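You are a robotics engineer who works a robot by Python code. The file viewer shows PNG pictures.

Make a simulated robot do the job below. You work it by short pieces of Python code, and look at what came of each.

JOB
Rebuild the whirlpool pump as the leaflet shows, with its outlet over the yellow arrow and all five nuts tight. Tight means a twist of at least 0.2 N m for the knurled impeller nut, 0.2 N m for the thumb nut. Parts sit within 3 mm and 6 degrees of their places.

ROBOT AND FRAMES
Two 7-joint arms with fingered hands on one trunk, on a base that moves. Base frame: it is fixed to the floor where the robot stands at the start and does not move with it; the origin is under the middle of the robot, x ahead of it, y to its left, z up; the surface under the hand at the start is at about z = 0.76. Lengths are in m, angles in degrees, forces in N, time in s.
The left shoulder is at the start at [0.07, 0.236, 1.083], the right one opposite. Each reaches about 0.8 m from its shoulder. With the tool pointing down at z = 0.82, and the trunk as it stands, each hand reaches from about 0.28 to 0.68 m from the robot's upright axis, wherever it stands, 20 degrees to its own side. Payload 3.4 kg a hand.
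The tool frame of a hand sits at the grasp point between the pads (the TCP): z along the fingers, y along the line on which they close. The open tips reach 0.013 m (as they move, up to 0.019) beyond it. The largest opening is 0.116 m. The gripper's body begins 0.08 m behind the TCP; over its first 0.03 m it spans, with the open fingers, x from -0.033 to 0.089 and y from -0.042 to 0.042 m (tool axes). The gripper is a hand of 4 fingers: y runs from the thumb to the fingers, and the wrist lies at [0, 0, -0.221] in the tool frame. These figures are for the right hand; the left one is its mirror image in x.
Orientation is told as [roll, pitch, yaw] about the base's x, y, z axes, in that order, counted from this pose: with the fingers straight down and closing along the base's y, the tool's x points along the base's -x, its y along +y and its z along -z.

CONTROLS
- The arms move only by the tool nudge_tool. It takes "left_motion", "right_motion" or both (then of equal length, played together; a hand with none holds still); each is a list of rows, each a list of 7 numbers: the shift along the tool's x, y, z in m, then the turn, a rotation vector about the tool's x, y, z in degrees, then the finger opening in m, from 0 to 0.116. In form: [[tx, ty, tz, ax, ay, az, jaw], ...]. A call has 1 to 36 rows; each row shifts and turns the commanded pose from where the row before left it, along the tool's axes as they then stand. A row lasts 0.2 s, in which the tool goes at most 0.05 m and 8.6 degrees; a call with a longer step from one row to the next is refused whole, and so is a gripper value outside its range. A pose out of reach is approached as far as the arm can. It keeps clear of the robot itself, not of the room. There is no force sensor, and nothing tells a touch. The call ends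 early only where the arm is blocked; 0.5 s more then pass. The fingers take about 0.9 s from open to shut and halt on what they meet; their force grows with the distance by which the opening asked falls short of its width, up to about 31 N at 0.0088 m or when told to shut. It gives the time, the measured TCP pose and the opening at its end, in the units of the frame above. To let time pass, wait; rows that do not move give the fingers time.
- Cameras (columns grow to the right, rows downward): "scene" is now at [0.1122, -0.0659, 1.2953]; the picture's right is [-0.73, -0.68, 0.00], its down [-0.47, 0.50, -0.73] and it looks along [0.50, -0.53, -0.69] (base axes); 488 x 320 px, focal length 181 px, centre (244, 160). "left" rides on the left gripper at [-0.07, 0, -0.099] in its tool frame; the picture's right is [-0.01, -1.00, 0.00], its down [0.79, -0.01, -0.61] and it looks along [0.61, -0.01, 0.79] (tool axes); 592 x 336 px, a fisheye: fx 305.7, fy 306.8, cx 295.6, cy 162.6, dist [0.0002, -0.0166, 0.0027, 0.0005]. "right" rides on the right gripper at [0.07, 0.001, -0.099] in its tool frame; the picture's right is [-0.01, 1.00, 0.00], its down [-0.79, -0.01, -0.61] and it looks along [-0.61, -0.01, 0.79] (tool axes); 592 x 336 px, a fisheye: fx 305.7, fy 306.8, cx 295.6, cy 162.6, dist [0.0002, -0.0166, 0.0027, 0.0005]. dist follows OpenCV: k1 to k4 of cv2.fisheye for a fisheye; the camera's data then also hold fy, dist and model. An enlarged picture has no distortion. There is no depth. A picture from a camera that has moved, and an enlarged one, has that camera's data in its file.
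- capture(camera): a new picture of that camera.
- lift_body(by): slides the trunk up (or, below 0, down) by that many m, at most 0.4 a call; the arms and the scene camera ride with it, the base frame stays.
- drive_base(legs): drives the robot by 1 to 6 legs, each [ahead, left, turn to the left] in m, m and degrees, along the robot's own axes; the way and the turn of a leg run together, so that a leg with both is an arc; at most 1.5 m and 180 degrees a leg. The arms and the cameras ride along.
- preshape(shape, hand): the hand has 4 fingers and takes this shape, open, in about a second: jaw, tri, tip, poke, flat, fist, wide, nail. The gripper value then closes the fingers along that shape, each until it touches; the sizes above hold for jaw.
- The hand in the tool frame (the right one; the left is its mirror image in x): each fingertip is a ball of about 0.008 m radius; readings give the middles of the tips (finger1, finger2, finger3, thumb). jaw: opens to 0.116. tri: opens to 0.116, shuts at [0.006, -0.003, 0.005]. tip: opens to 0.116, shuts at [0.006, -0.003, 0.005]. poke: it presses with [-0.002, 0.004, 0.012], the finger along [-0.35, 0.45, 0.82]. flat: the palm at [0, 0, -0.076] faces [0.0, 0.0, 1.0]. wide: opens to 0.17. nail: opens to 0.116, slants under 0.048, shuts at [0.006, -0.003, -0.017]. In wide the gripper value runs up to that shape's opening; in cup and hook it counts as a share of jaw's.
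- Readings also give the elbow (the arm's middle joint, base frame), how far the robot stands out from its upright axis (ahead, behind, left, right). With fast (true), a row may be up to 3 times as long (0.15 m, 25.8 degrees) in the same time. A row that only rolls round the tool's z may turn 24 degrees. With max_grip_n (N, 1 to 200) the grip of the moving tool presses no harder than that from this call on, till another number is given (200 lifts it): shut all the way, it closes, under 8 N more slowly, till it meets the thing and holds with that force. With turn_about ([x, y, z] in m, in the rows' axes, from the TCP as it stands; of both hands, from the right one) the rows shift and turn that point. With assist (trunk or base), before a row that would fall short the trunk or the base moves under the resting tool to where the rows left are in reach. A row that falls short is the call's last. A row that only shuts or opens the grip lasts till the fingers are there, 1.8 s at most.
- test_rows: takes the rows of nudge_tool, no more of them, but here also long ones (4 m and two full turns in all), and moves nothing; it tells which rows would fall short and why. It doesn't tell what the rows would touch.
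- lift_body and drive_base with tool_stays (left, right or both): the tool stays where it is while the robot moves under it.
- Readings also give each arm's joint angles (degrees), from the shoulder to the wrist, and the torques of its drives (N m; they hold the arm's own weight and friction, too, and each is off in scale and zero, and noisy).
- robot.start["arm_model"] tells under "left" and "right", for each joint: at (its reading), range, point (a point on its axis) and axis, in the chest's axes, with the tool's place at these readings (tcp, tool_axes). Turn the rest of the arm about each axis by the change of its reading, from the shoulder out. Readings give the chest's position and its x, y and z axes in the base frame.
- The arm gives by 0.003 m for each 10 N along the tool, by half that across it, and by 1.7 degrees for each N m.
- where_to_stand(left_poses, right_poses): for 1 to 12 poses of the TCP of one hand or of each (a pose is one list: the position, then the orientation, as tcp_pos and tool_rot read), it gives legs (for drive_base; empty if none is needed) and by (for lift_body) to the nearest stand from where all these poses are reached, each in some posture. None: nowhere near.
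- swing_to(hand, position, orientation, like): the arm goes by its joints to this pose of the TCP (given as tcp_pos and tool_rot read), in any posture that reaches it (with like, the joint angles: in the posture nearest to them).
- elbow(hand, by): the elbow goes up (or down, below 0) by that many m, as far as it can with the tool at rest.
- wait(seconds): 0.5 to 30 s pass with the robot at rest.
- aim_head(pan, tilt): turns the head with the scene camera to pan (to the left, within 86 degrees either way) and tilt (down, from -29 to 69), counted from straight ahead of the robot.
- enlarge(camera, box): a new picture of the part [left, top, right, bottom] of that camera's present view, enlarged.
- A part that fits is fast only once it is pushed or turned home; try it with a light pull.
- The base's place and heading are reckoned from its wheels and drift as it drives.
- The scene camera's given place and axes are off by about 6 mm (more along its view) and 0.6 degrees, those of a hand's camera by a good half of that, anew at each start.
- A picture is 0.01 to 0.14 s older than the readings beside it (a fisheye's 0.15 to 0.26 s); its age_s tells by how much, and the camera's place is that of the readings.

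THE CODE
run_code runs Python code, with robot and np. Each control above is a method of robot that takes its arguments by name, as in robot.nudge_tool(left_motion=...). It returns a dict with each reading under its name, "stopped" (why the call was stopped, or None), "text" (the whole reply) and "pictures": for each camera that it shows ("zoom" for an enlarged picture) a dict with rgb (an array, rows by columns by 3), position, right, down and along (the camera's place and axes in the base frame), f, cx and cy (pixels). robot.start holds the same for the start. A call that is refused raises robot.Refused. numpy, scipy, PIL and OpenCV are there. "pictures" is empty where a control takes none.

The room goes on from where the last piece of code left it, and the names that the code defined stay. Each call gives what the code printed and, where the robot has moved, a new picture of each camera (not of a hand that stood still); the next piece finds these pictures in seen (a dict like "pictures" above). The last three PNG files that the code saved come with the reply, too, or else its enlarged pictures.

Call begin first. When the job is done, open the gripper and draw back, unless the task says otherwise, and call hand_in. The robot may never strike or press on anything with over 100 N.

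Request:
begin()

```text
The code runs in /workdir/runs/start0.
time_s: 0.0
left_tcp_pos: [0.4545, -0.043, 1.1735]
left_tool_rot: [0.0, 0.1, 0.0]
left_opening: 0.1159
left_shape: jaw
left_fingertips: [[-0.0193, 0.0662, 0.0056], [0.019, 0.0666, 0.0052], [0.02, -0.0662, 0.0043], [-0.0196, -0.0657, 0.005]]
left_joint angles: [130.2, -9.9, -92.2, 36.8, -57.0, 115.1, -36.5]
left_joint torques: [12.26, 3.93, 2.8, -1.99, 0.02, -0.08, 0.0]
left_elbow: [0.275, 0.1608, 1.2535]
right_tcp_pos: [0.3456, -0.4496, 1.2005]
right_tool_rot: [0.1, 0.1, 0.0]
right_opening: 0.116
right_shape: jaw
right_fingertips: [[0.0188, 0.0668, 0.005], [-0.0187, 0.0664, 0.0042], [-0.0194, -0.0663, 0.005], [0.0191, -0.0666, 0.0048]]
right_joint angles: [6.0, 133.1, 15.1, 77.7, 131.8, -115.3, -88.8]
right_joint torques: [5.07, 8.42, 4.0, -3.54, -0.04, 0.0, -0.01]
right_elbow: [0.079, -0.4332, 1.2773]
trunk travel left (down, up): [-0.589, 0.351]
robot x, y, heading: [-0.0012, -0.0004, 0.0]
stands out: [0.55, 0.263, 0.295, 0.524]
chest position: [0.003, -0.0021, 1.082]
chest axes: [[1.0, 0.0, -0.0021], [0.0, 1.0, 0.0018], [0.0021, -0.0018, 1.0]]
head pan, tilt: [-46.9, 43.1]
at 0 s; pictures: scene, right, left
```

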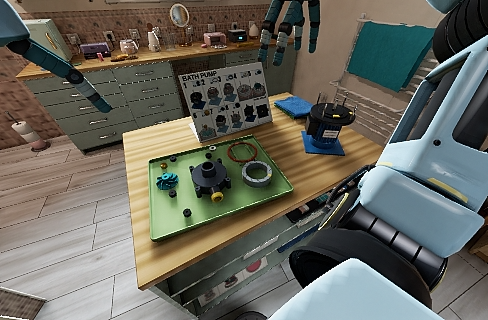

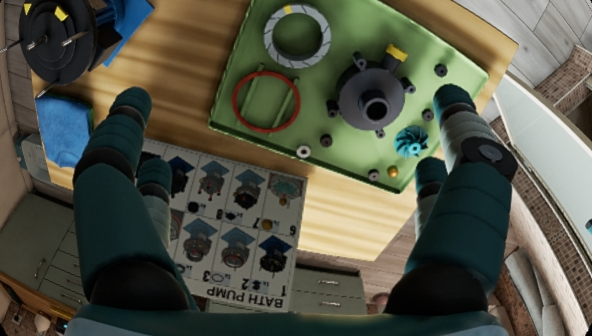

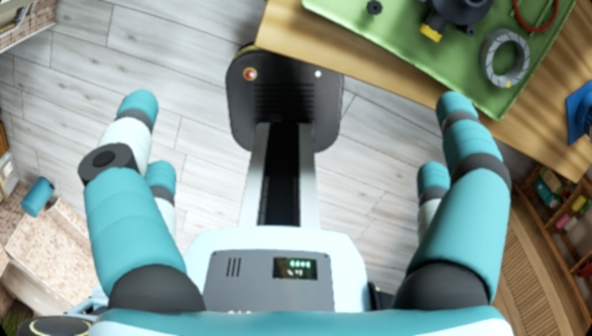

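```python
from PIL import Image
import cv2, time
print(robot.start.keys())
print(robot.start['arm_model'])
def save(p,name,scale=1):
    im=Image.fromarray(p['rgb'])
    if scale!=1: im=im.resize((int(im.width*scale),int(im.height*scale)),Image.LANCZOS)
    im.save(name)
r=robot.enlarge(camera='scene',box=[175,55,280,145]); save(r['pictures']['zoom'],'a.png'); print(r['pictures']['zoom']['rgb'].shape, r['text'])
r=robot.enlarge(camera='scene',box=[140,130,300,245]); save(r['pictures']['zoom'],'b.png')
r=robot.enlarge(camera='scene',box=[290,85,370,165]); save(r['pictures']['zoom'],'c.png')
```

```text
dict_keys(['stopped', 'text', 'time_s', 'left_tcp_pos', 'left_tool_rot', 'left_opening', 'left_shape', 'left_fingertips', 'left_joint angles', 'left_joint torques', 'left_elbow', 'right_tcp_pos', 'right_tool_rot', 'right_opening', 'right_shape', 'right_fingertips', 'right_joint angles', 'right_joint torques', 'right_elbow', 'trunk travel left (down, up)', 'robot x, y, heading', 'stands out', 'chest position', 'chest axes', 'head pan, tilt', 'pictures', 'arm_model'])
{'left': {'at': [130.23, -9.9, -92.18, 36.79, -57.02, 115.08, -36.54], 'range': [[-66.0, 170.0], [-23.0, 147.0], [-147.0, 147.0], [2.0, 144.0], [-164.0, 164.0], [-115.0, 115.0], [-172.0, 172.0]], 'point': [[0.0677, 0.1711, -0.0001], [0.0677, 0.238, -0.0002], [0.1293, 0.224, 0.0522], [0.27, 0.1631, 0.1704], [0.3375, 0.1122, 0.2261], [0.4485, -0.0377, 0.3144], [0.4487, -0.0379, 0.2594]], 'axis': [[0.0, -1.0, 0.0018], [-0.6475, 0.0013, 0.7621], [-0.7507, 0.1707, -0.6381], [0.652, 0.0362, -0.7574], [-0.5376, 0.7265, -0.4281], [0.8035, 0.5953, 0.0013], [-0.0038, 0.0029, 1.0]], 'slides': [False, False, False, False, False, False, False], 'tcp': [0.4493, -0.0384, 0.093], 'tool_axes': [[-1.0, 0.0, -0.0038], [0.0, 1.0,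 -0.0029], [0.0038, -0.0029, -1.0]]}, 'right': {'at': [5.97, 133.11, 15.1, 77.7, 131.76, -115.26, -88.85], 'range': [[-66.0, 170.0], [-23.0, 147.0], [-147.0, 147.0], [2.0, 144.0], [-164.0, 164.0], [-115.0, 115.0], [-172.0, 172.0]], 'point': [[0.0677, -0.1673, 0.0005], [0.0677, -0.2342, 0.0006], [0.0617, -0.294, 0.0565], [0.0748, -0.4284, 0.1952], [0.1547, -0.448, 0.2542], [0.341, -0.4441, 0.3429], [0.3412, -0.4442, 0.2879]], 'axis': [[0.0, -1.0, 0.0018], [-0.9944, -0.0002, -0.1061], [-0.0725, -0.7288, 0.6809], [-0.3338, 0.661, 0.672], [0.9028, 0.0191, 0.4296], [0.0201, -0.9998, 0.0024], [0.0033, -0.0023, -1.0]], 'slides': [False, False, False, False, False, False, False], 'tcp': [0.3418, -0.4446, 0.1215], 'tool_axes': [[-1.0, 0.0001, -0.0033], [0.0001, 1.0, -0.0023], [0.0033, -0.0023, -1.0]]}}
(320, 488, 3) 3.55 times; it has an f, cx and cy of its own
at 0 s; pictures: a.png, b.png, c.png
```

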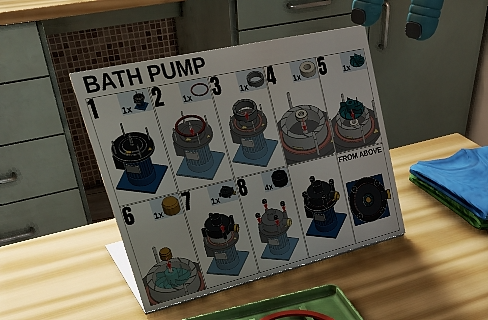

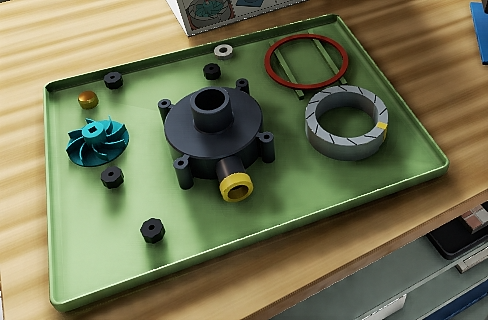

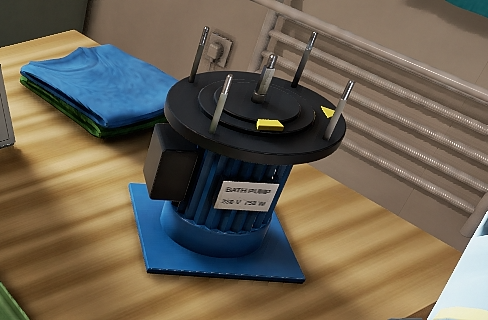

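```python
def zoom(cam,box,name,scale=2):
    r=robot.enlarge(camera=cam,box=box); p=r['pictures']['zoom']; save(p,name,scale); return p
zoom('scene',[180,68,240,108],'a.png',2.5)
zoom('scene',[220,62,280,102],'b.png',2.5)
zoom('scene',[190,100,250,140],'c.png',2.5)
```

```text
at 0 s; pictures: a.png, b.png, c.png
```

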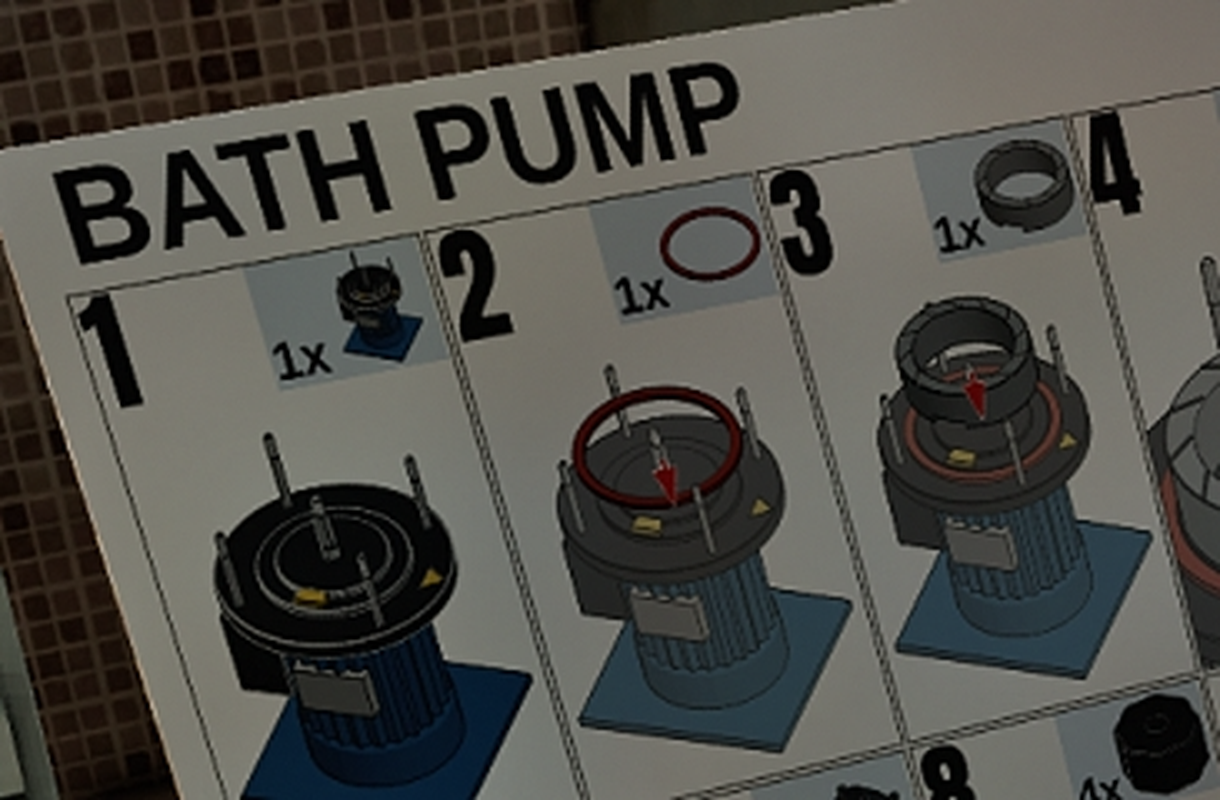

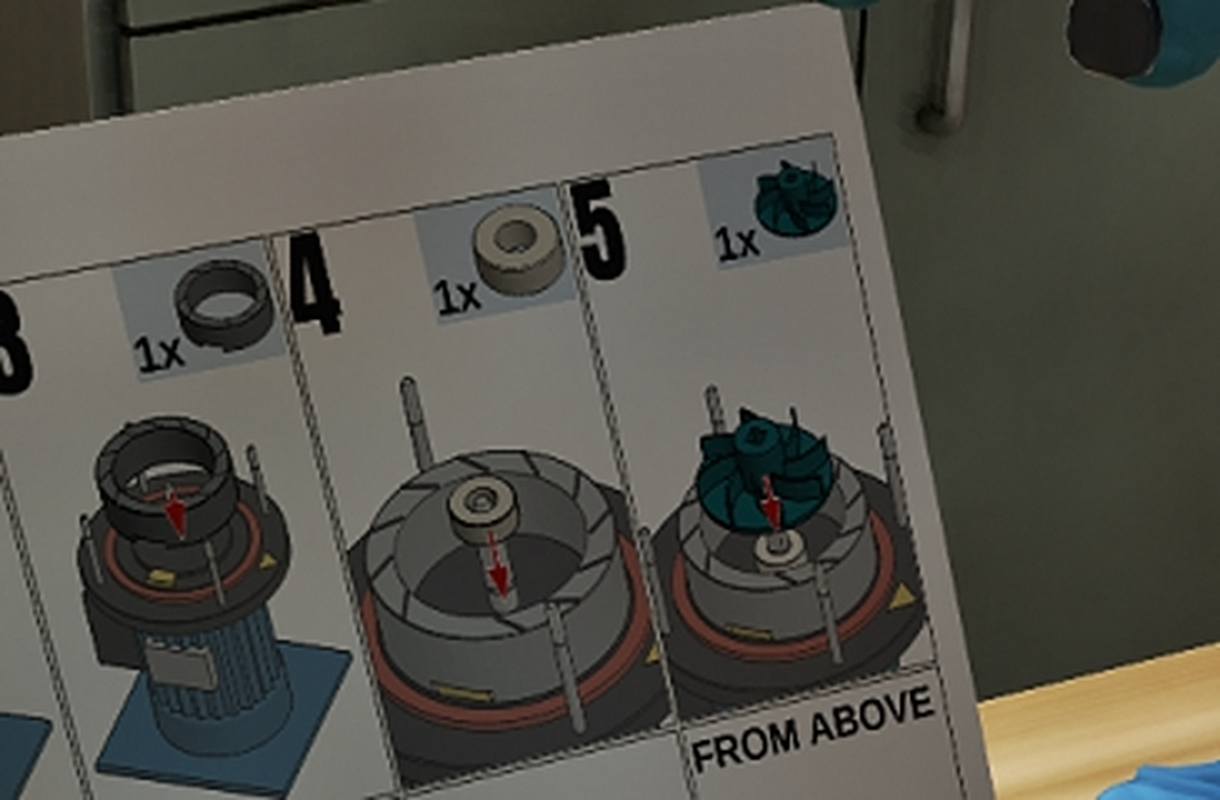

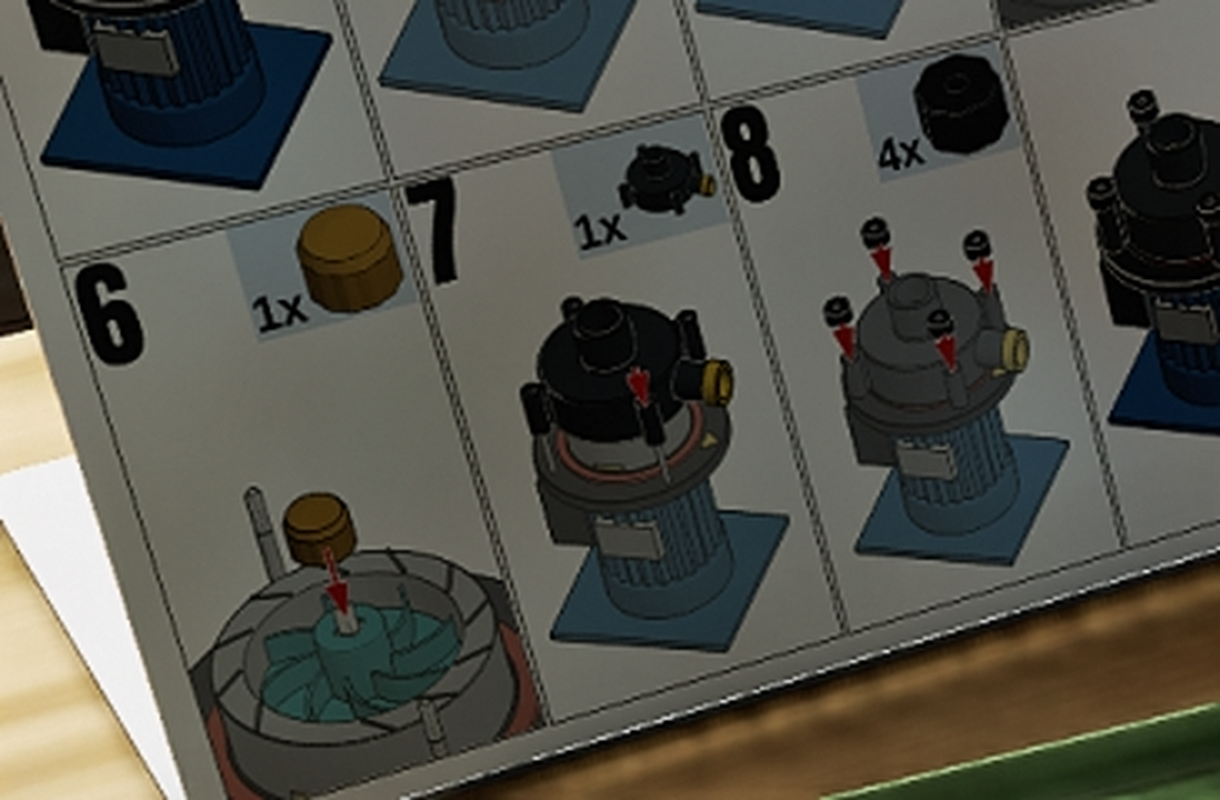

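```python
zoom('scene',[225,92,279,132],'a.png',2.5)
zoom('right',[210,0,350,140],'b.png',2)
zoom('right',[320,30,480,200],'c.png',2)
```

```text
at 0 s; pictures: a.png, b.png, c.png
```

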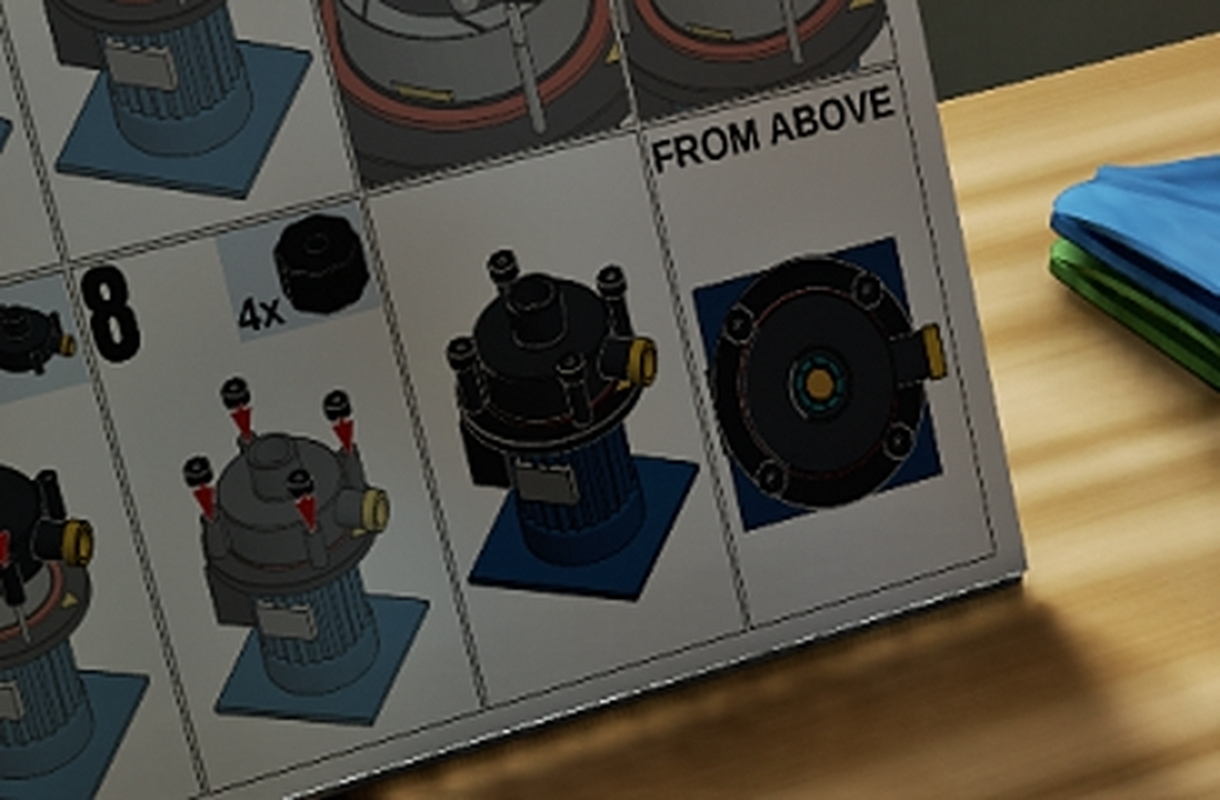

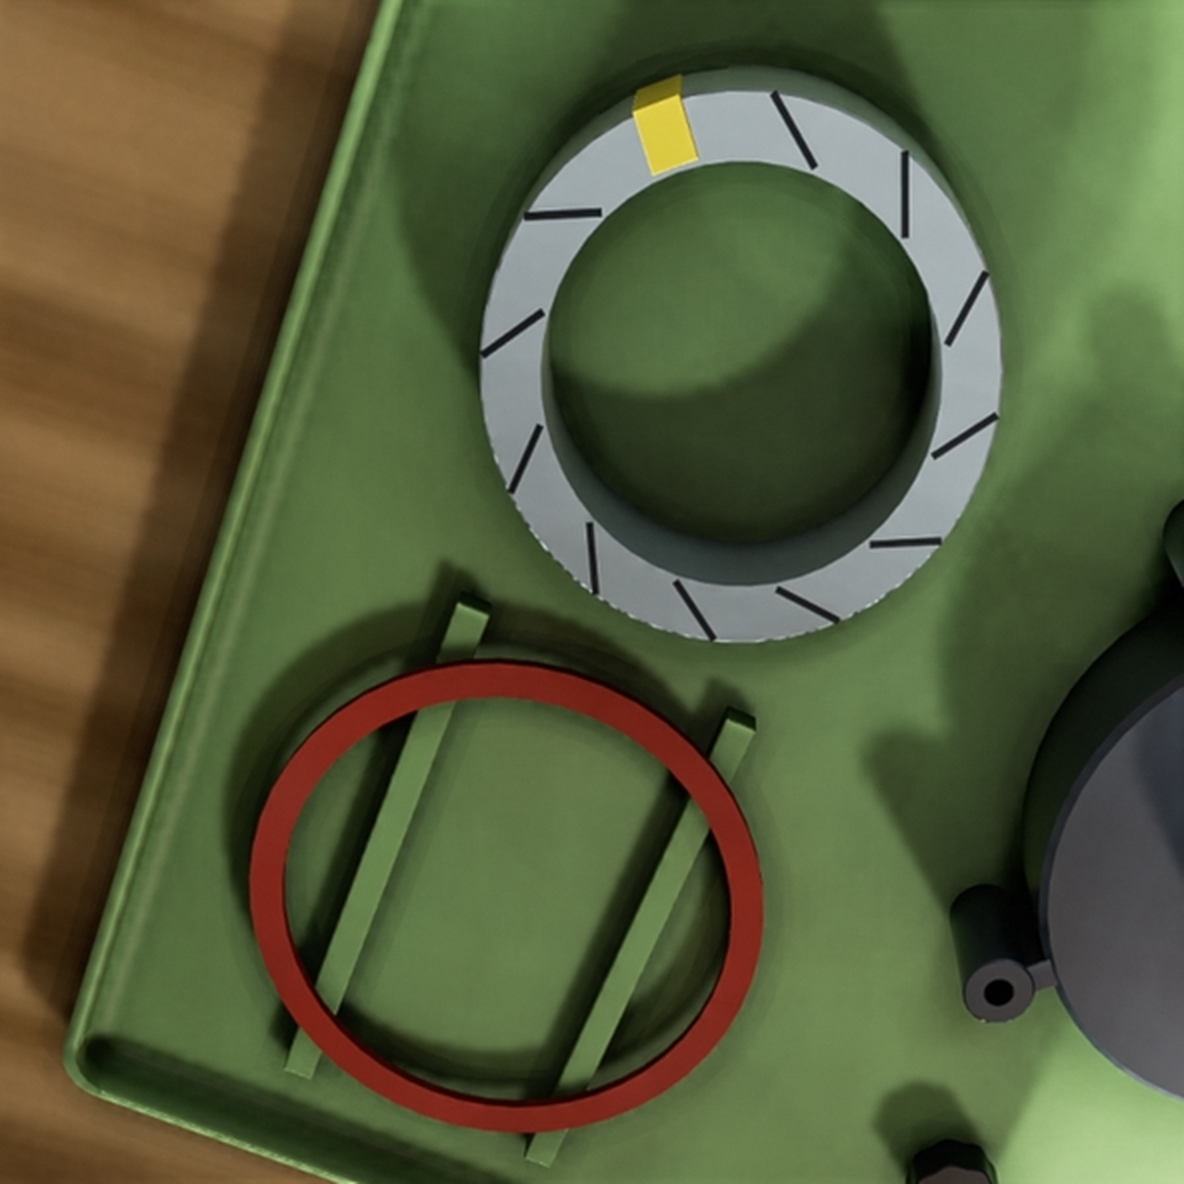

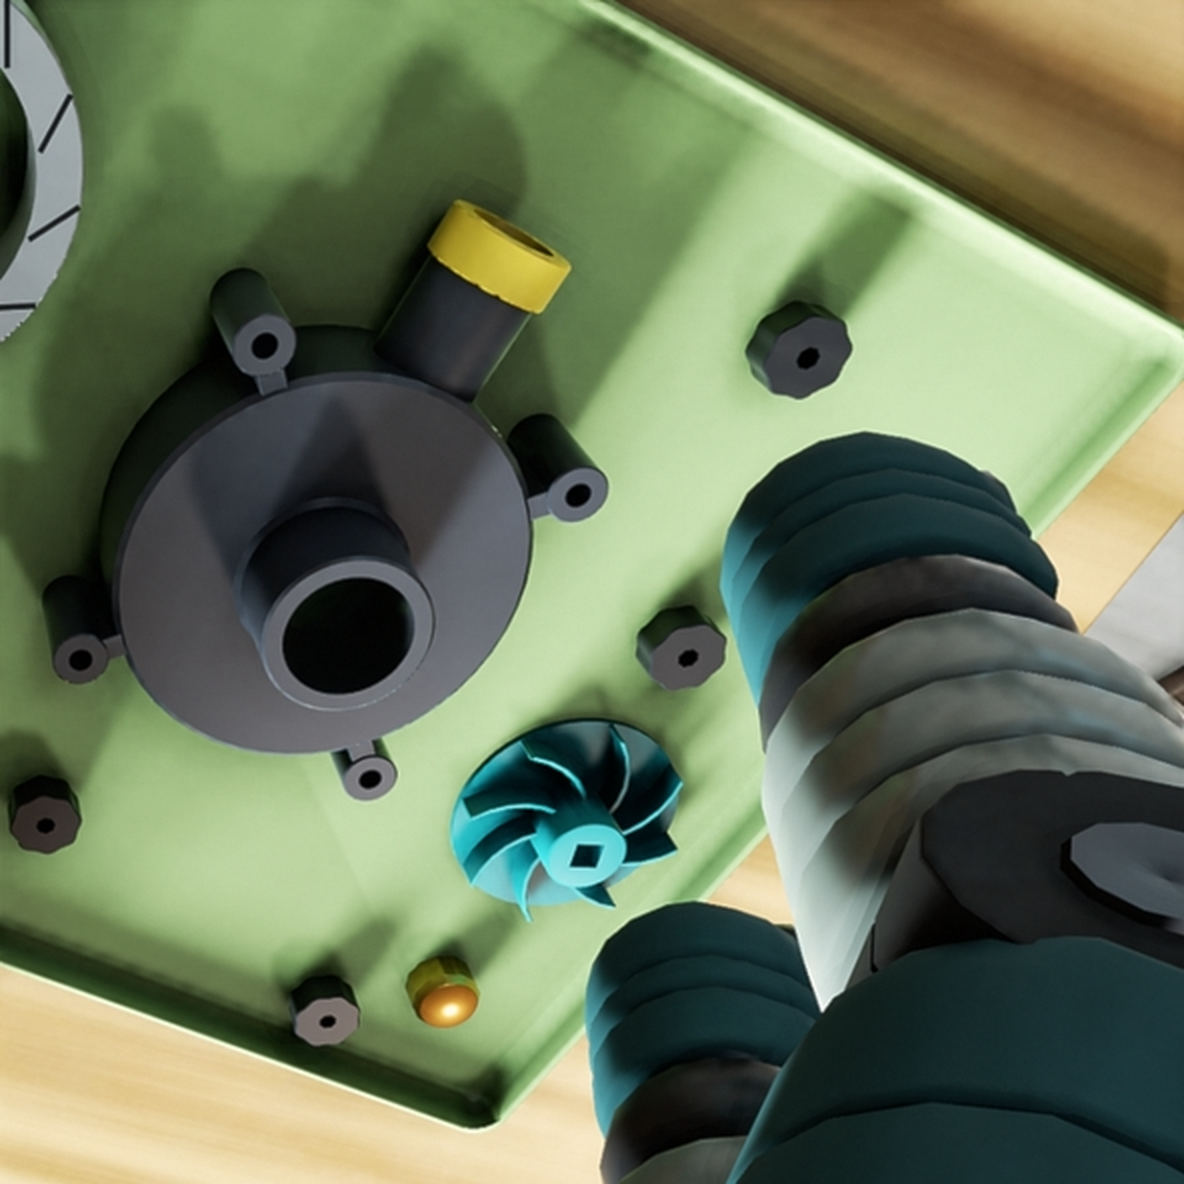

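```python
from scipy.spatial.transform import Rotation as Rot
from scipy.optimize import least_squares
np.set_printoptions(precision=4,suppress=True,linewidth=160)
S=robot.start
for k,p in S['pictures'].items(): print(k,{a:(b if a!='rgb' else b.shape) for a,b in p.items()})
p=zoom('right',[0,0,130,110],'b.png',2)
print({a:(b if a!='rgb' else b.shape) for a,b in p.items()})
def camR(p): return np.array([p['right'],p['down'],p['along']],float).T
def ray(p,u,v):
    f=p['f']; fy=p.get('fy',f) or f
    x=(u-p['cx'])/f; y=(v-p['cy'])/fy
    if p.get('dist') is not None and p.get('model','') and 'fish' in str(p.get('model')):
        k=p['dist']; td=np.hypot(x,y); t=td
        for i in range(20):
            t=t-(t*(1+k[0]*t**2+k[1]*t**4+k[2]*t**6+k[3]*t**8)-td)/(1+3*k[0]*t**2+5*k[1]*t**4+7*k[2]*t**6+9*k[3]*t**8)
        d=np.array([x/max(td,1e-9)*np.sin(t),y/max(td,1e-9)*np.sin(t),np.cos(t)])
    else: d=np.array([x,y,1.])
    d=camR(p)@d
    return np.array(p['position'],float),d/np.linalg.norm(d)
def proj(p,X):
    X=np.atleast_2d(np.array(X,float)); c=(X-np.array(p['position']))@camR(p)
    f=p['f']; fy=p.get('fy',f) or f
    if p.get('dist') is not None and 'fish' in str(p.get('model')):
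        k=p['dist']; r=np.hypot(c[:,0],c[:,1]); t=np.arctan2(r,c[:,2]); td=t*(1+k[0]*t**2+k[1]*t**4+k[2]*t**6+k[3]*t**8)
        x=c[:,0]/np.maximum(r,1e-12)*td; y=c[:,1]/np.maximum(r,1e-12)*td
    else: x=c[:,0]/c[:,2]; y=c[:,1]/c[:,2]
    return np.stack([x*f+p['cx'],y*fy+p['cy']],1)
def onz(p,u,v,z):
    o,d=ray(p,u,v); return o+d*(z-o[2])/d[2]
def tri(obs):
    A=np.zeros((3,3));b=np.zeros(3);rs=[]
    for p,u,v in obs:
        o,d=ray(p,u,v); M=np.eye(3)-np.outer(d,d); A+=M; b+=M@o; rs.append((o,M))
    X=np.linalg.solve(A,b); return X,[float(np.linalg.norm(M@(X-o))) for o,M in rs]
sc=S['pictures']['scene']; rc=S['pictures']['right']; lc=S['pictures']['left']
for n,a,b in [('spacer',(212,148),(304,151)),('brass',(164,165),(393,171)),('cover top',(208,166),(376,109)),('nut',(187,212),(441,70)),('yellow',(328,116),(59,13))]:
    print(n,tri([(sc,*a),(rc,*b)]))
for n,a in [('table c1',(139,288)),('table c2',(123,133)),('table edge',(370,165)),('plate',(306,153)),('plate',(346,156)),('leaf',(199,145)),('leaf',(273,122))]: print(n,onz(sc,*a,0.76))
```

```text
scene {'position': array([ 0.1122, -0.0659,  1.2953]), 'right': array([-0.7304, -0.683 ,  0.0004]), 'down': array([-0.4685,  0.5006, -0.7279]), 'along': array([ 0.497 , -0.5318, -0.6857]), 'f': 181.3, 'cx': 244.0, 'cy': 160.0, 'age_s': 0.09, 'rgb': (320, 488, 3)}
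right {'position': array([ 0.2764, -0.4478,  1.2997]), 'right': array([0.009 , 1.    , 0.0016]), 'down': array([ 0.7961, -0.0082,  0.6051]), 'along': array([ 0.6051, -0.0041, -0.7962]), 'f': 305.7, 'cx': 295.6, 'cy': 162.6, 'fy': 306.8, 'dist': array([ 0.0002, -0.0166,  0.0027,  0.0005]), 'model': 'fisheye', 'age_s': 0.218, 'rgb': (336, 592, 3)}
left {'position': array([ 0.5241, -0.0409,  1.2724]), 'right': array([ 0.0086, -1.    , -0.0005]), 'down': array([-0.7943, -0.0071,  0.6074]), 'along': array([-0.6074, -0.0048, -0.7943]), 'f': 305.7, 'cx': 295.6, 'cy': 162.6, 'fy': 306.8, 'dist': array([ 0.0002, -0.0166,  0.0027,  0.0005]), 'model': 'fisheye', 'age_s': 0.236, 'rgb': (336, 592, 3)}
{'position': array([ 0.2764, -0.4478,  1.2997]), 'right': array([0.009 , 1.    , 0.0016]), 'down': array([ 0.7961, -0.0082,  0.6051]), 'along': array([ 0.6051, -0.0041, -0.7962]), 'f': 303.3, 'cx': 650.3, 'cy': 650.3, 'age_s': 0.218, 'rgb': (592, 592, 3)}
spacer (array([ 0.6505, -0.4318,  0.7703]), [0.0019928088439742494, 0.001992808843974453])
brass (array([ 0.7055, -0.2263,  0.7732]), [0.0021307416045357806, 0.0021307416045357485])
cover top (array([ 0.5136, -0.31  ,  0.8389]), [0.0011284196339134635, 0.001128419633913559])
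nut (array([ 0.456 , -0.1672,  0.7742]), [0.0010581496802047853, 0.0010581496802046404])
yellow (array([ 0.2976, -0.7726,  0.9325]), [0.01376876702612784, 0.013768767026127853])
table c1 [0.3751 0.031  0.76  ]
table c2 [ 1.0893 -0.2054  0.76  ]
table edge [ 0.0943 -0.8191  0.76  ]
plate [ 0.3282 -0.7048  0.76  ]
plate [ 0.1893 -0.8073  0.76  ]
leaf [ 0.7258 -0.4113  0.76  ]
leaf [ 0.5926 -0.815   0.76  ]
at 0 s; pictures: b.png
```

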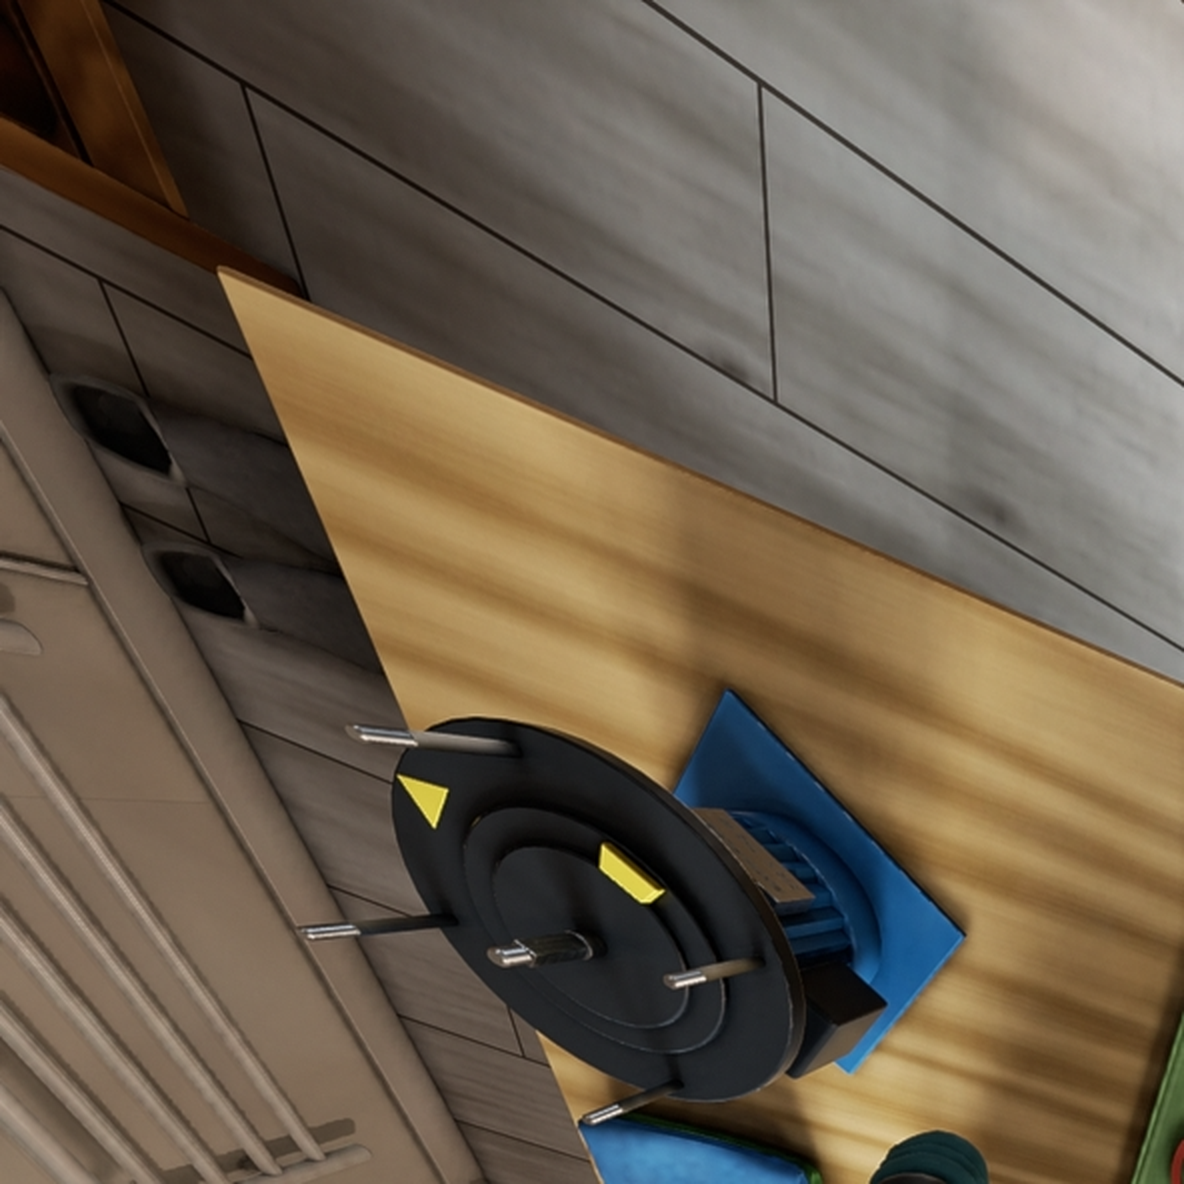

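```python
p1=zoom('left',[190,0,390,200],'a.png',1.5)
p2=zoom('scene',[140,180,400,320],'b.png',2)
for uv in [(227,75),(240,50),(255,44),(232,140),(340,140),(343,80)]:
    print(uv,onz(lc,*uv,0.3),onz(lc,*uv,0.2))
print(onz(lc,255,44,0.76),onz(lc,430,105,0.76))
```

```text
(227, 75) [0.1533 0.1905 0.3   ] [0.1152 0.2143 0.2   ]
(240, 50) [0.2411 0.1392 0.3   ] [0.212  0.1577 0.2   ]
(255, 44) [0.2602 0.0886 0.3   ] [0.2331 0.1019 0.2   ]
(232, 140) [-0.1125  0.1991  0.3   ] [-0.178   0.2238  0.2   ]
(340, 140) [-0.1096 -0.2156  0.3   ] [-0.1748 -0.2335  0.2   ]
(343, 80) [ 0.1355 -0.2055  0.3   ] [ 0.0956 -0.2224  0.2   ]
[0.3851 0.0273 0.76  ] [ 0.2777 -0.3089  0.76  ]
at 0 s; pictures: a.png, b.png
```

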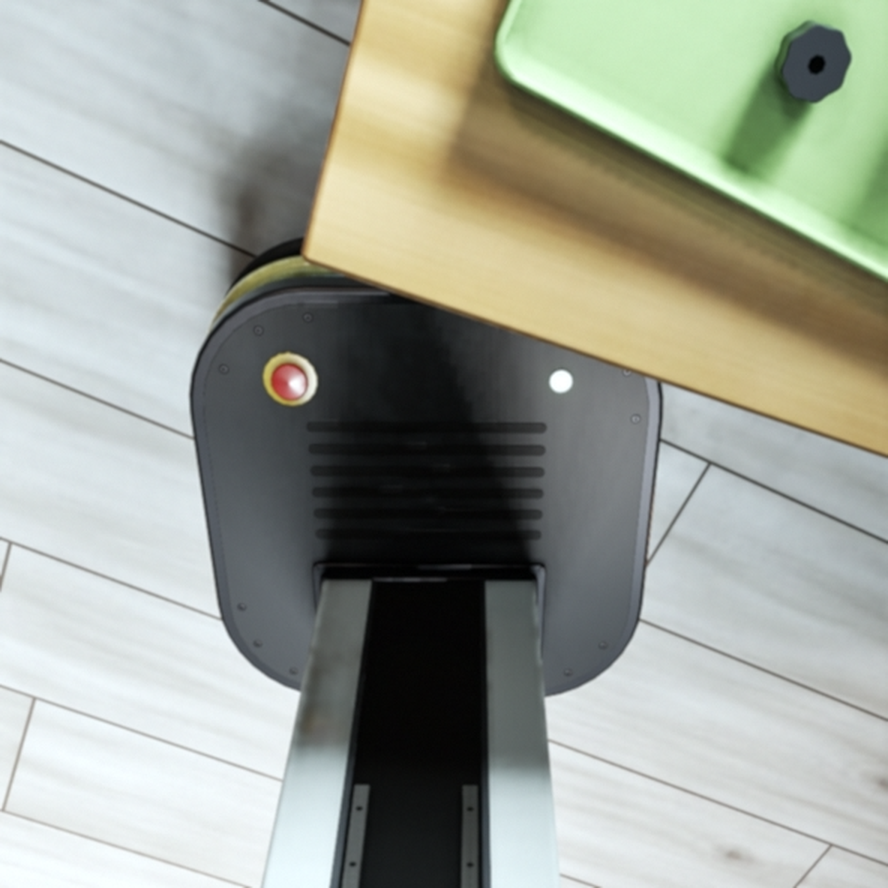

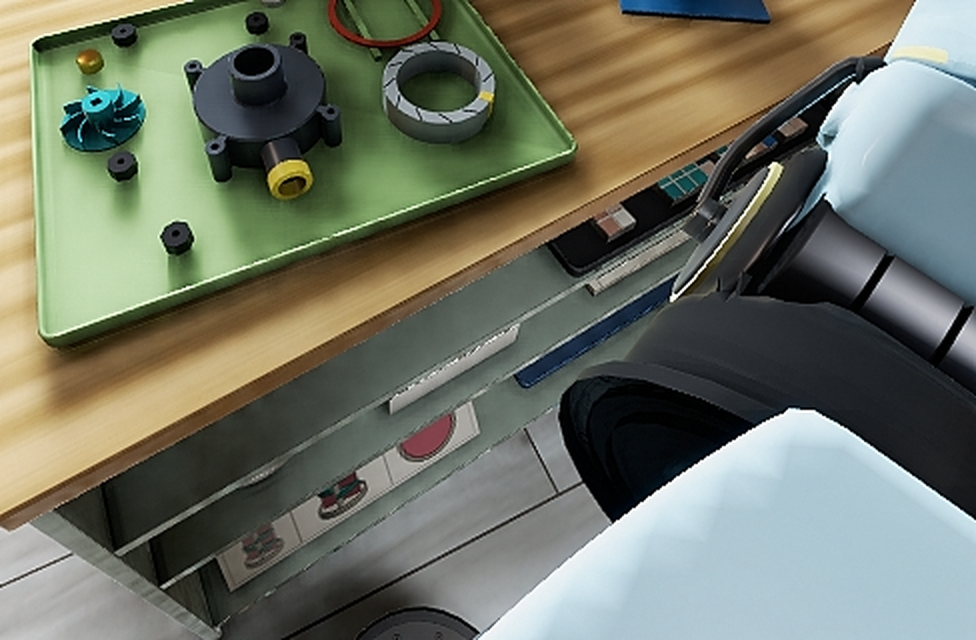

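```python
print('shelf foot',onz(p2,218/2,638/2,0.0),onz(p2,560/2,405/2,0.1))
AM=S['arm_model']
def fk(hand,q):
    m=AM[hand]; R=np.eye(3); t=np.zeros(3); pts=[]
    for i in range(7):
        a=np.array(m['axis'][i]); a/=np.linalg.norm(a); p=np.array(m['point'][i])
        pts.append(R@p+t)
        Ri=Rot.from_rotvec(a*np.radians(q[i]-m['at'][i])).as_matrix()
        t=R@(p-Ri@p)+t; R=R@Ri
    return R@np.array(m['tcp'])+t, R@np.array(m['tool_axes']).T, pts
R0=np.diag([-1.,1,-1])
def rpy2R(r): return Rot.from_euler('xyz',r,degrees=True).as_matrix()@R0
def R2rpy(R): return Rot.from_matrix(R@R0.T).as_euler('xyz',degrees=True)
def Rz(a): return Rot.from_euler('z',a,degrees=True).as_matrix()
def ik(hand,pos,R,q0,w=1e-4):
    rg=np.array(AM[hand]['range'])
    def f(q):
        p,Rr,_=fk(hand,q); return np.r_[p-pos,0.2*Rot.from_matrix(Rr@R.T).as_rotvec(),w*np.radians(q-q0)]
    s=least_squares(f,np.clip(q0,rg[:,0]+1,rg[:,1]-1),bounds=(rg[:,0],rg[:,1])); return s.x,np.linalg.norm(s.fun[:6])
nT=np.array([0.951,-0.309,0]); lT=np.array([0.309,0.951,0])
parts={'spacer':(304,151,.775),'brass':(393,171,.775),'cover':(376,109,.84),'nutA':(441,70,.778),'nutB':(428,115,.778),'nutC':(373,174,.778),'nutD':(326,140,.778),'imp':(413,145,.79),'gasket':(266,101,.775),'diff':(297,36,.79)}
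P0={k:onz(rc,*v) for k,v in parts.items()}
X,e=tri([(sc,333,103),(p,510/2,955/2)]); print(X,e); P0['pump']=X
for k,v in P0.items(): print(k,v,round(v@nT-0.35,3),round(v@lT,3))
for th in (30,45,60):
  for L in (-0.15,-0.3,-0.42):
    h=-18+th; sh=Rz(h)@np.array([0.068,-0.234,0]); ax=nT*(0.35-0.335)+lT*(L-sh@lT)
    print(th,L,ax[:2],{k:round(float(np.linalg.norm((v-ax-sh)[:2])),2) for k,v in P0.items()})
```

```text
shelf foot [0.3758 0.0139 0.    ] [ 0.1824 -0.5467  0.1   ]
[ 0.3228 -0.8384  0.9535] [0.005023516999034838, 0.00502351699903454]
spacer [ 0.6449 -0.4326  0.775 ] 0.397 -0.212
brass [ 0.7014 -0.2283  0.775 ] 0.388 -0.0
cover [ 0.5119 -0.3109  0.84  ] 0.233 -0.138
nutA [ 0.4537 -0.1699  0.778 ] 0.134 -0.021
nutB [ 0.5534 -0.1778  0.778 ] 0.231 0.002
nutC [ 0.7069 -0.276   0.778 ] 0.408 -0.044
nutD [ 0.6158 -0.388   0.778 ] 0.356 -0.179
imp [ 0.6198 -0.2021  0.79  ] 0.302 -0.001
gasket [ 0.5283 -0.5053  0.775 ] 0.309 -0.317
diff [ 0.3996 -0.4457  0.79  ] 0.168 -0.3
pump [ 0.3228 -0.8384  0.9535] 0.216 -0.698
30 -0.15 [0.02   0.0131] {'spacer': 0.56, 'brass': 0.57, 'cover': 0.39, 'nutA': 0.32, 'nutB': 0.42, 'nutC': 0.58, 'nutD': 0.52, 'imp': 0.48, 'gasket': 0.5, 'diff': 0.36, 'pump': 0.66}
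30 -0.3 [-0.0263 -0.1296] {'spacer': 0.56, 'brass': 0.62, 'cover': 0.42, 'nutA': 0.4, 'nutB': 0.49, 'nutC': 0.62, 'nutD': 0.53, 'imp': 0.55, 'gasket': 0.47, 'diff': 0.33, 'pump': 0.55}
30 -0.42 [-0.0634 -0.2437] {'spacer': 0.59, 'brass': 0.69, 'cover': 0.48, 'nutA': 0.49, 'nutB': 0.57, 'nutC': 0.68, 'nutD': 0.57, 'imp': 0.62, 'gasket': 0.48, 'diff': 0.35, 'pump': 0.47}
45 -0.15 [ 0.0042 -0.0357] {'spacer': 0.52, 'brass': 0.53, 'cover': 0.35, 'nutA': 0.29, 'nutB': 0.38, 'nutC': 0.54, 'nutD': 0.48, 'imp': 0.45, 'gasket': 0.46, 'diff': 0.33, 'pump': 0.64}
45 -0.3 [-0.0422 -0.1783] {'spacer': 0.53, 'brass': 0.59, 'cover': 0.39, 'nutA': 0.38, 'nutB': 0.46, 'nutC': 0.59, 'nutD': 0.49, 'imp': 0.52, 'gasket': 0.43, 'diff': 0.29, 'pump': 0.52}
45 -0.42 [-0.0792 -0.2924] {'spacer': 0.56, 'brass': 0.66, 'cover': 0.45, 'nutA': 0.47, 'nutB': 0.55, 'nutC': 0.65, 'nutD': 0.53, 'imp': 0.6, 'gasket': 0.44, 'diff': 0.31, 'pump': 0.44}
60 -0.15 [-0.0141 -0.092 ] {'spacer': 0.5, 'brass': 0.51, 'cover': 0.33, 'nutA': 0.27, 'nutB': 0.36, 'nutC': 0.52, 'nutD': 0.45, 'imp': 0.43, 'gasket': 0.44, 'diff': 0.31, 'pump': 0.63}
60 -0.3 [-0.0605 -0.2347] {'spacer': 0.5, 'brass': 0.57, 'cover': 0.37, 'nutA': 0.36, 'nutB': 0.45, 'nutC': 0.57, 'nutD': 0.47, 'imp': 0.5, 'gasket': 0.41, 'diff': 0.27, 'pump': 0.51}
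60 -0.42 [-0.0976 -0.3488] {'spacer': 0.54, 'brass': 0.64, 'cover': 0.44, 'nutA': 0.46, 'nutB': 0.54, 'nutC': 0.63, 'nutD': 0.51, 'imp': 0.58, 'gasket': 0.42, 'diff': 0.29, 'pump': 0.42}
at 0 s; pictures: none, as the robot has not moved
```

```python
st=dict(S)
LOG=[]
def upd(r):
    global st
    for k,v in r.items():
        if k not in('pictures',): st[k]=v
    if r.get('stopped'): print('STOPPED:',r['stopped'],'|',r['text'][:600])
    return r
r=upd(robot.aim_head(pan=-86,tilt=55)); print(r['text']); print(r['pictures'].keys())
zoom('left',[0,0,592,336],'a.png',1.5)
```

```text
time_s: 1.4
left_tcp_pos: [0.4547, -0.043, 1.1732]
left_tool_rot: [0.1, 0.2, 0.0]
left_opening: 0.1159
left_shape: jaw
left_fingertips: [[-0.0193, 0.0662, 0.0056], [0.019, 0.0666, 0.0052], [0.02, -0.0662, 0.0043], [-0.0196, -0.0657, 0.005]]
left_joint angles: [130.2, -10.0, -92.2, 36.6, -57.0, 115.2, -36.7]
left_joint torques: [12.36, 3.91, 2.65, -1.88, 0.0, -0.09, -0.01]
left_elbow: [0.2746, 0.1606, 1.2543]
right_tcp_pos: [0.3455, -0.4494, 1.2007]
right_tool_rot: [0.1, 0.1, 0.0]
right_opening: 0.116
right_shape: jaw
right_fingertips: [[0.0188, 0.0668, 0.005], [-0.0187, 0.0664, 0.0042], [-0.0194, -0.0663, 0.005], [0.0191, -0.0666, 0.0048]]
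right_joint angles: [5.9, 133.2, 15.1, 77.6, 131.8, -115.3, -88.9]
right_joint torques: [4.96, 8.28, 4.23, -3.47, -0.04, 0.01, -0.04]
right_elbow: [0.0767, -0.4281, 1.2765]
trunk travel left (down, up): [-0.589, 0.351]
robot x, y, heading: [-0.0012, -0.0004, 0.0]
stands out: [0.55, 0.263, 0.295, 0.524]
chest position: [0.003, -0.0021, 1.082]
chest axes: [[1.0, 0.0, -0.0021], [0.0, 1.0, 0.0018], [0.0021, -0.0018, 1.0]]
head pan, tilt: [-85.9, 55.1]
dict_keys([])
at 1 s; pictures: scene, a.png
```

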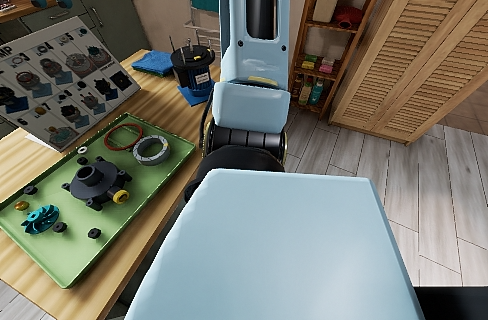

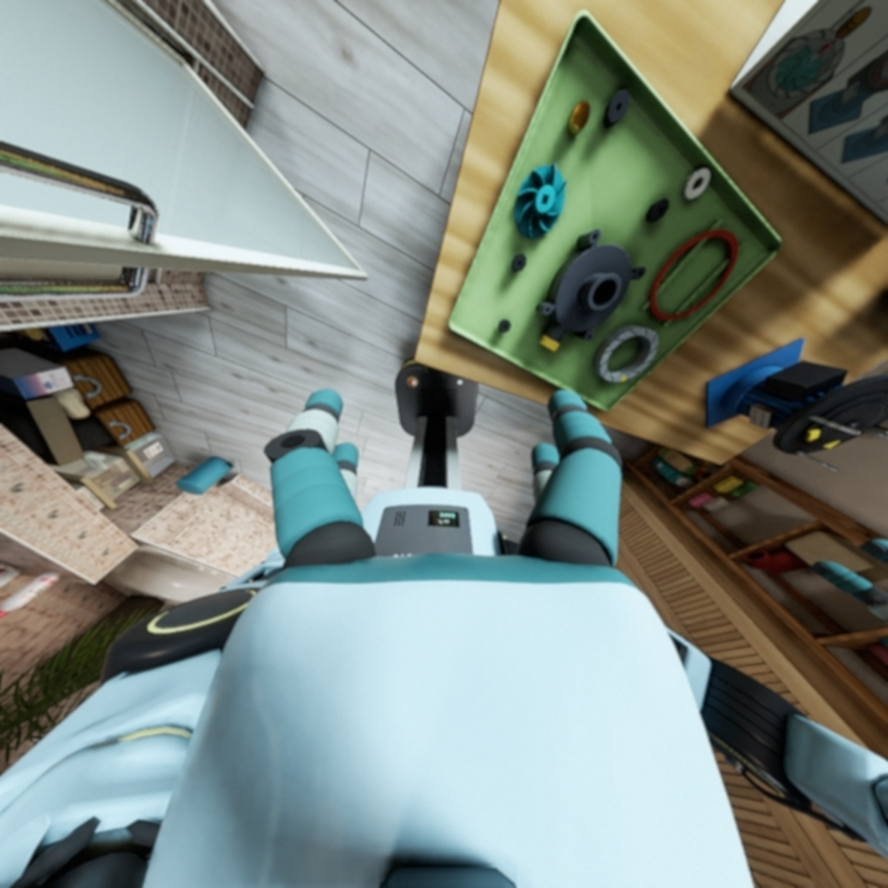

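```python
r=upd(robot.drive_base(legs=[[-0.074,-0.278,0],[0,0,7]]))
r=upd(robot.aim_head(pan=-50,tilt=40))
print(r['text'])
def pose(h='right'): return np.array(st[h+'_tcp_pos'],float), rpy2R(st[h+'_tool_rot'])
def rows_to(p0,Ra,p1,Rb,jaw,step=0.03,ang=7.0,nmin=1):
    rv=Rot.from_matrix(Ra.T@Rb).as_rotvec()
    n=int(max(nmin,np.ceil(np.linalg.norm(p1-p0)/step-1e-9),np.ceil(np.degrees(np.linalg.norm(rv))/ang-1e-9)))
    rows=[];R=Ra
    for i in range(n):
        rows.append([*map(float,R.T@((p1-p0)/n)),*map(float,np.degrees(rv/n)),float(jaw)]); R=R@Rot.from_rotvec(rv/n).as_matrix()
    return rows
JAW={'right':0.116,'left':0.116}
def show(h='right'):
    print('t',st['time_s'],h,st[h+'_tcp_pos'],st[h+'_tool_rot'],'open',st[h+'_opening'],'q',st[h+'_joint angles'],'tq',st[h+'_joint torques'],'elb',st[h+'_elbow'])
def nud(rows,h='right',**kw):
    r=None
    for i in range(0,len(rows),36):
        r=upd(robot.nudge_tool(**{h+'_motion':rows[i:i+36]},**kw)); JAW[h]=rows[min(i+36,len(rows))-1][6]
        if r.get('stopped'): break
    return r
```

```text
time_s: 5.7
left_tcp_pos: [0.3797, -0.2619, 1.1741]
left_tool_rot: [0.1, 0.1, 7.3]
left_opening: 0.1159
left_shape: jaw
left_fingertips: [[-0.0193, 0.0662, 0.0056], [0.019, 0.0666, 0.0052], [0.02, -0.0662, 0.0043], [-0.0196, -0.0657, 0.005]]
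left_joint angles: [130.2, -10.0, -92.2, 36.6, -57.0, 115.2, -36.6]
left_joint torques: [11.99, 3.88, 2.75, -1.88, 0.04, -0.08, 0.0]
left_elbow: [0.1746, -0.0863, 1.2519]
right_tcp_pos: [0.3256, -0.6805, 1.2011]
right_tool_rot: [0.1, 0.1, 7.4]
right_opening: 0.116
right_shape: jaw
right_fingertips: [[0.0188, 0.0668, 0.005], [-0.0187, 0.0664, 0.0042], [-0.0194, -0.0663, 0.005], [0.0191, -0.0666, 0.0048]]
right_joint angles: [5.9, 133.1, 15.1, 77.6, 131.8, -115.3, -88.9]
right_joint torques: [4.87, 8.5, 4.42, -3.38, -0.01, 0.01, -0.05]
right_elbow: [0.0585, -0.6955, 1.2766]
trunk travel left (down, up): [-0.589, 0.351]
robot x, y, heading: [-0.0787, -0.2803, 7.5]
stands out: [0.55, 0.263, 0.295, 0.524]
chest position: [-0.0732, -0.2811, 1.0826]
chest axes: [[0.9917, 0.1284, -0.0021], [-0.1284, 0.9917, 0.0018], [0.0023, -0.0015, 1.0]]
head pan, tilt: [-50.0, 40.1]
at 6 s; pictures: scene, right, left
```

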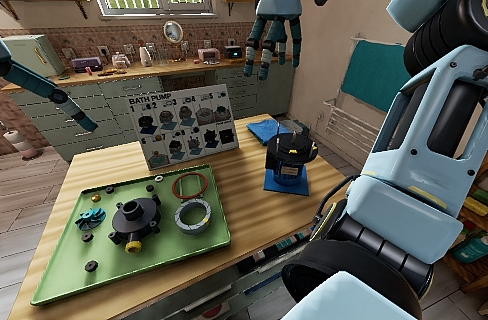

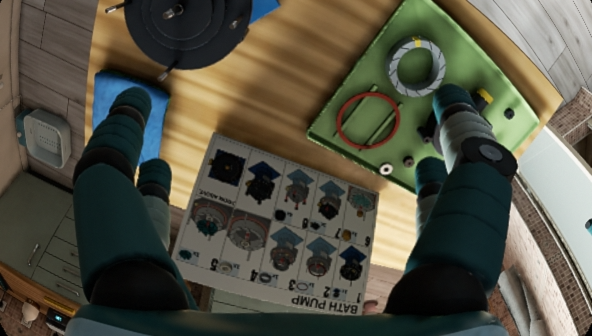

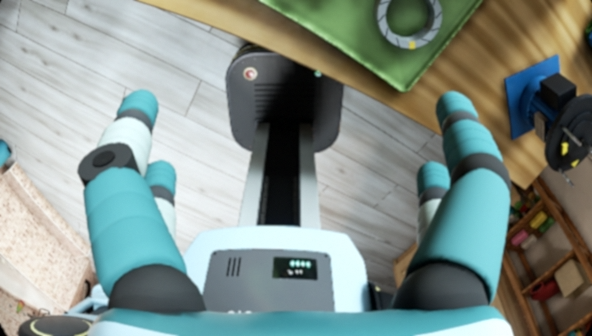

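```python
def chest(): return np.array(st['chest position'],float), np.array(st['chest axes'],float).T
def ikw(h,pos,R,q0=None,dz=0):
    c,C=chest(); c=c+[0,0,dz]
    q,e=ik(h,C.T@(np.array(pos)-c),C.T@R,np.array(st[h+'_joint angles']) if q0 is None else q0)
    return q,e,C@fk(h,q)[2][3]+c
c,C=chest(); print(C@fk('right',st['right_joint angles'])[0]+c)
for dz in (0,0.08):
  for z in (1.1,1.02,0.93):
    print(dz,z,ikw('right',[0.32,-0.83,z],rpy2R([0,0,0]),dz=dz))
  print(dz,'gasket',ikw('right',[0.528,-0.505,0.78],rpy2R([0,0,0]),dz=dz))
p0,Ra=pose()
print(robot.test_rows(right_motion=rows_to(p0,Ra,np.array([0.32,-0.83,1.08]),rpy2R([0,0,0]),0.116))['text'])
```

```text
[ 0.3232 -0.6784  1.2025]
0 1.1 (array([  15.5059,  119.8798,   -7.1773,   72.168 ,  115.3056, -107.4703, -102.5382]), np.float64(5.1480657621438595e-08), array([ 0.0466, -0.7427,  1.2186]))
0 1.02 (array([  22.0011,  122.0659,  -26.6043,   84.0199,  119.4476,  -91.9808, -101.5946]), np.float64(1.1016180905635506e-07), array([ 0.0283, -0.7447,  1.2168]))
0 0.93 (array([  18.3442,  122.7576,  -38.4538,   91.2284,  121.7606,  -74.8828, -101.8901]), np.float64(1.394187846869161e-07), array([ 0.0344, -0.745 ,  1.2159]))
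0 gasket (array([-66.    , 147.    ,  31.7343,  74.6327, 126.7361, -54.4584, -62.8786]), np.float64(0.01242376181078338), array([ 0.2666, -0.6107,  1.157 ]))
0.08 1.1 (array([  22.0011,  122.0659,  -26.6043,   84.0199,  119.4476,  -91.9808, -101.5946]), np.float64(1.1016180905635506e-07), array([ 0.0283, -0.7447,  1.2968]))
0.08 1.02 (array([  19.0748,  122.9272,  -37.5488,   90.7159,  121.6737,  -76.6648, -101.8809]), np.float64(1.3664311951396913e-07), array([ 0.0326, -0.7446,  1.2967]))
0.08 0.93 (array([  10.2014,  119.298 ,  -42.4838,   92.8213,  121.3776,  -61.8271, -101.6463]), np.float64(1.5985938151997733e-07), array([ 0.0559, -0.7506,  1.2815]))
0.08 gasket (array([-66.    , 147.    ,  21.7801,  83.6136, 126.52  , -35.6487, -60.4427]), np.float64(0.04921726691891927), array([ 0.2658, -0.6145,  1.234 ]))
every row is in reach
right fingertips at the last pose, as now bent (base frame): [[0.299, -0.762, 1.075], [0.337, -0.762, 1.076], [0.337, -0.894, 1.076], [0.299, -0.894, 1.075]]
at 6 s; pictures: scene
```

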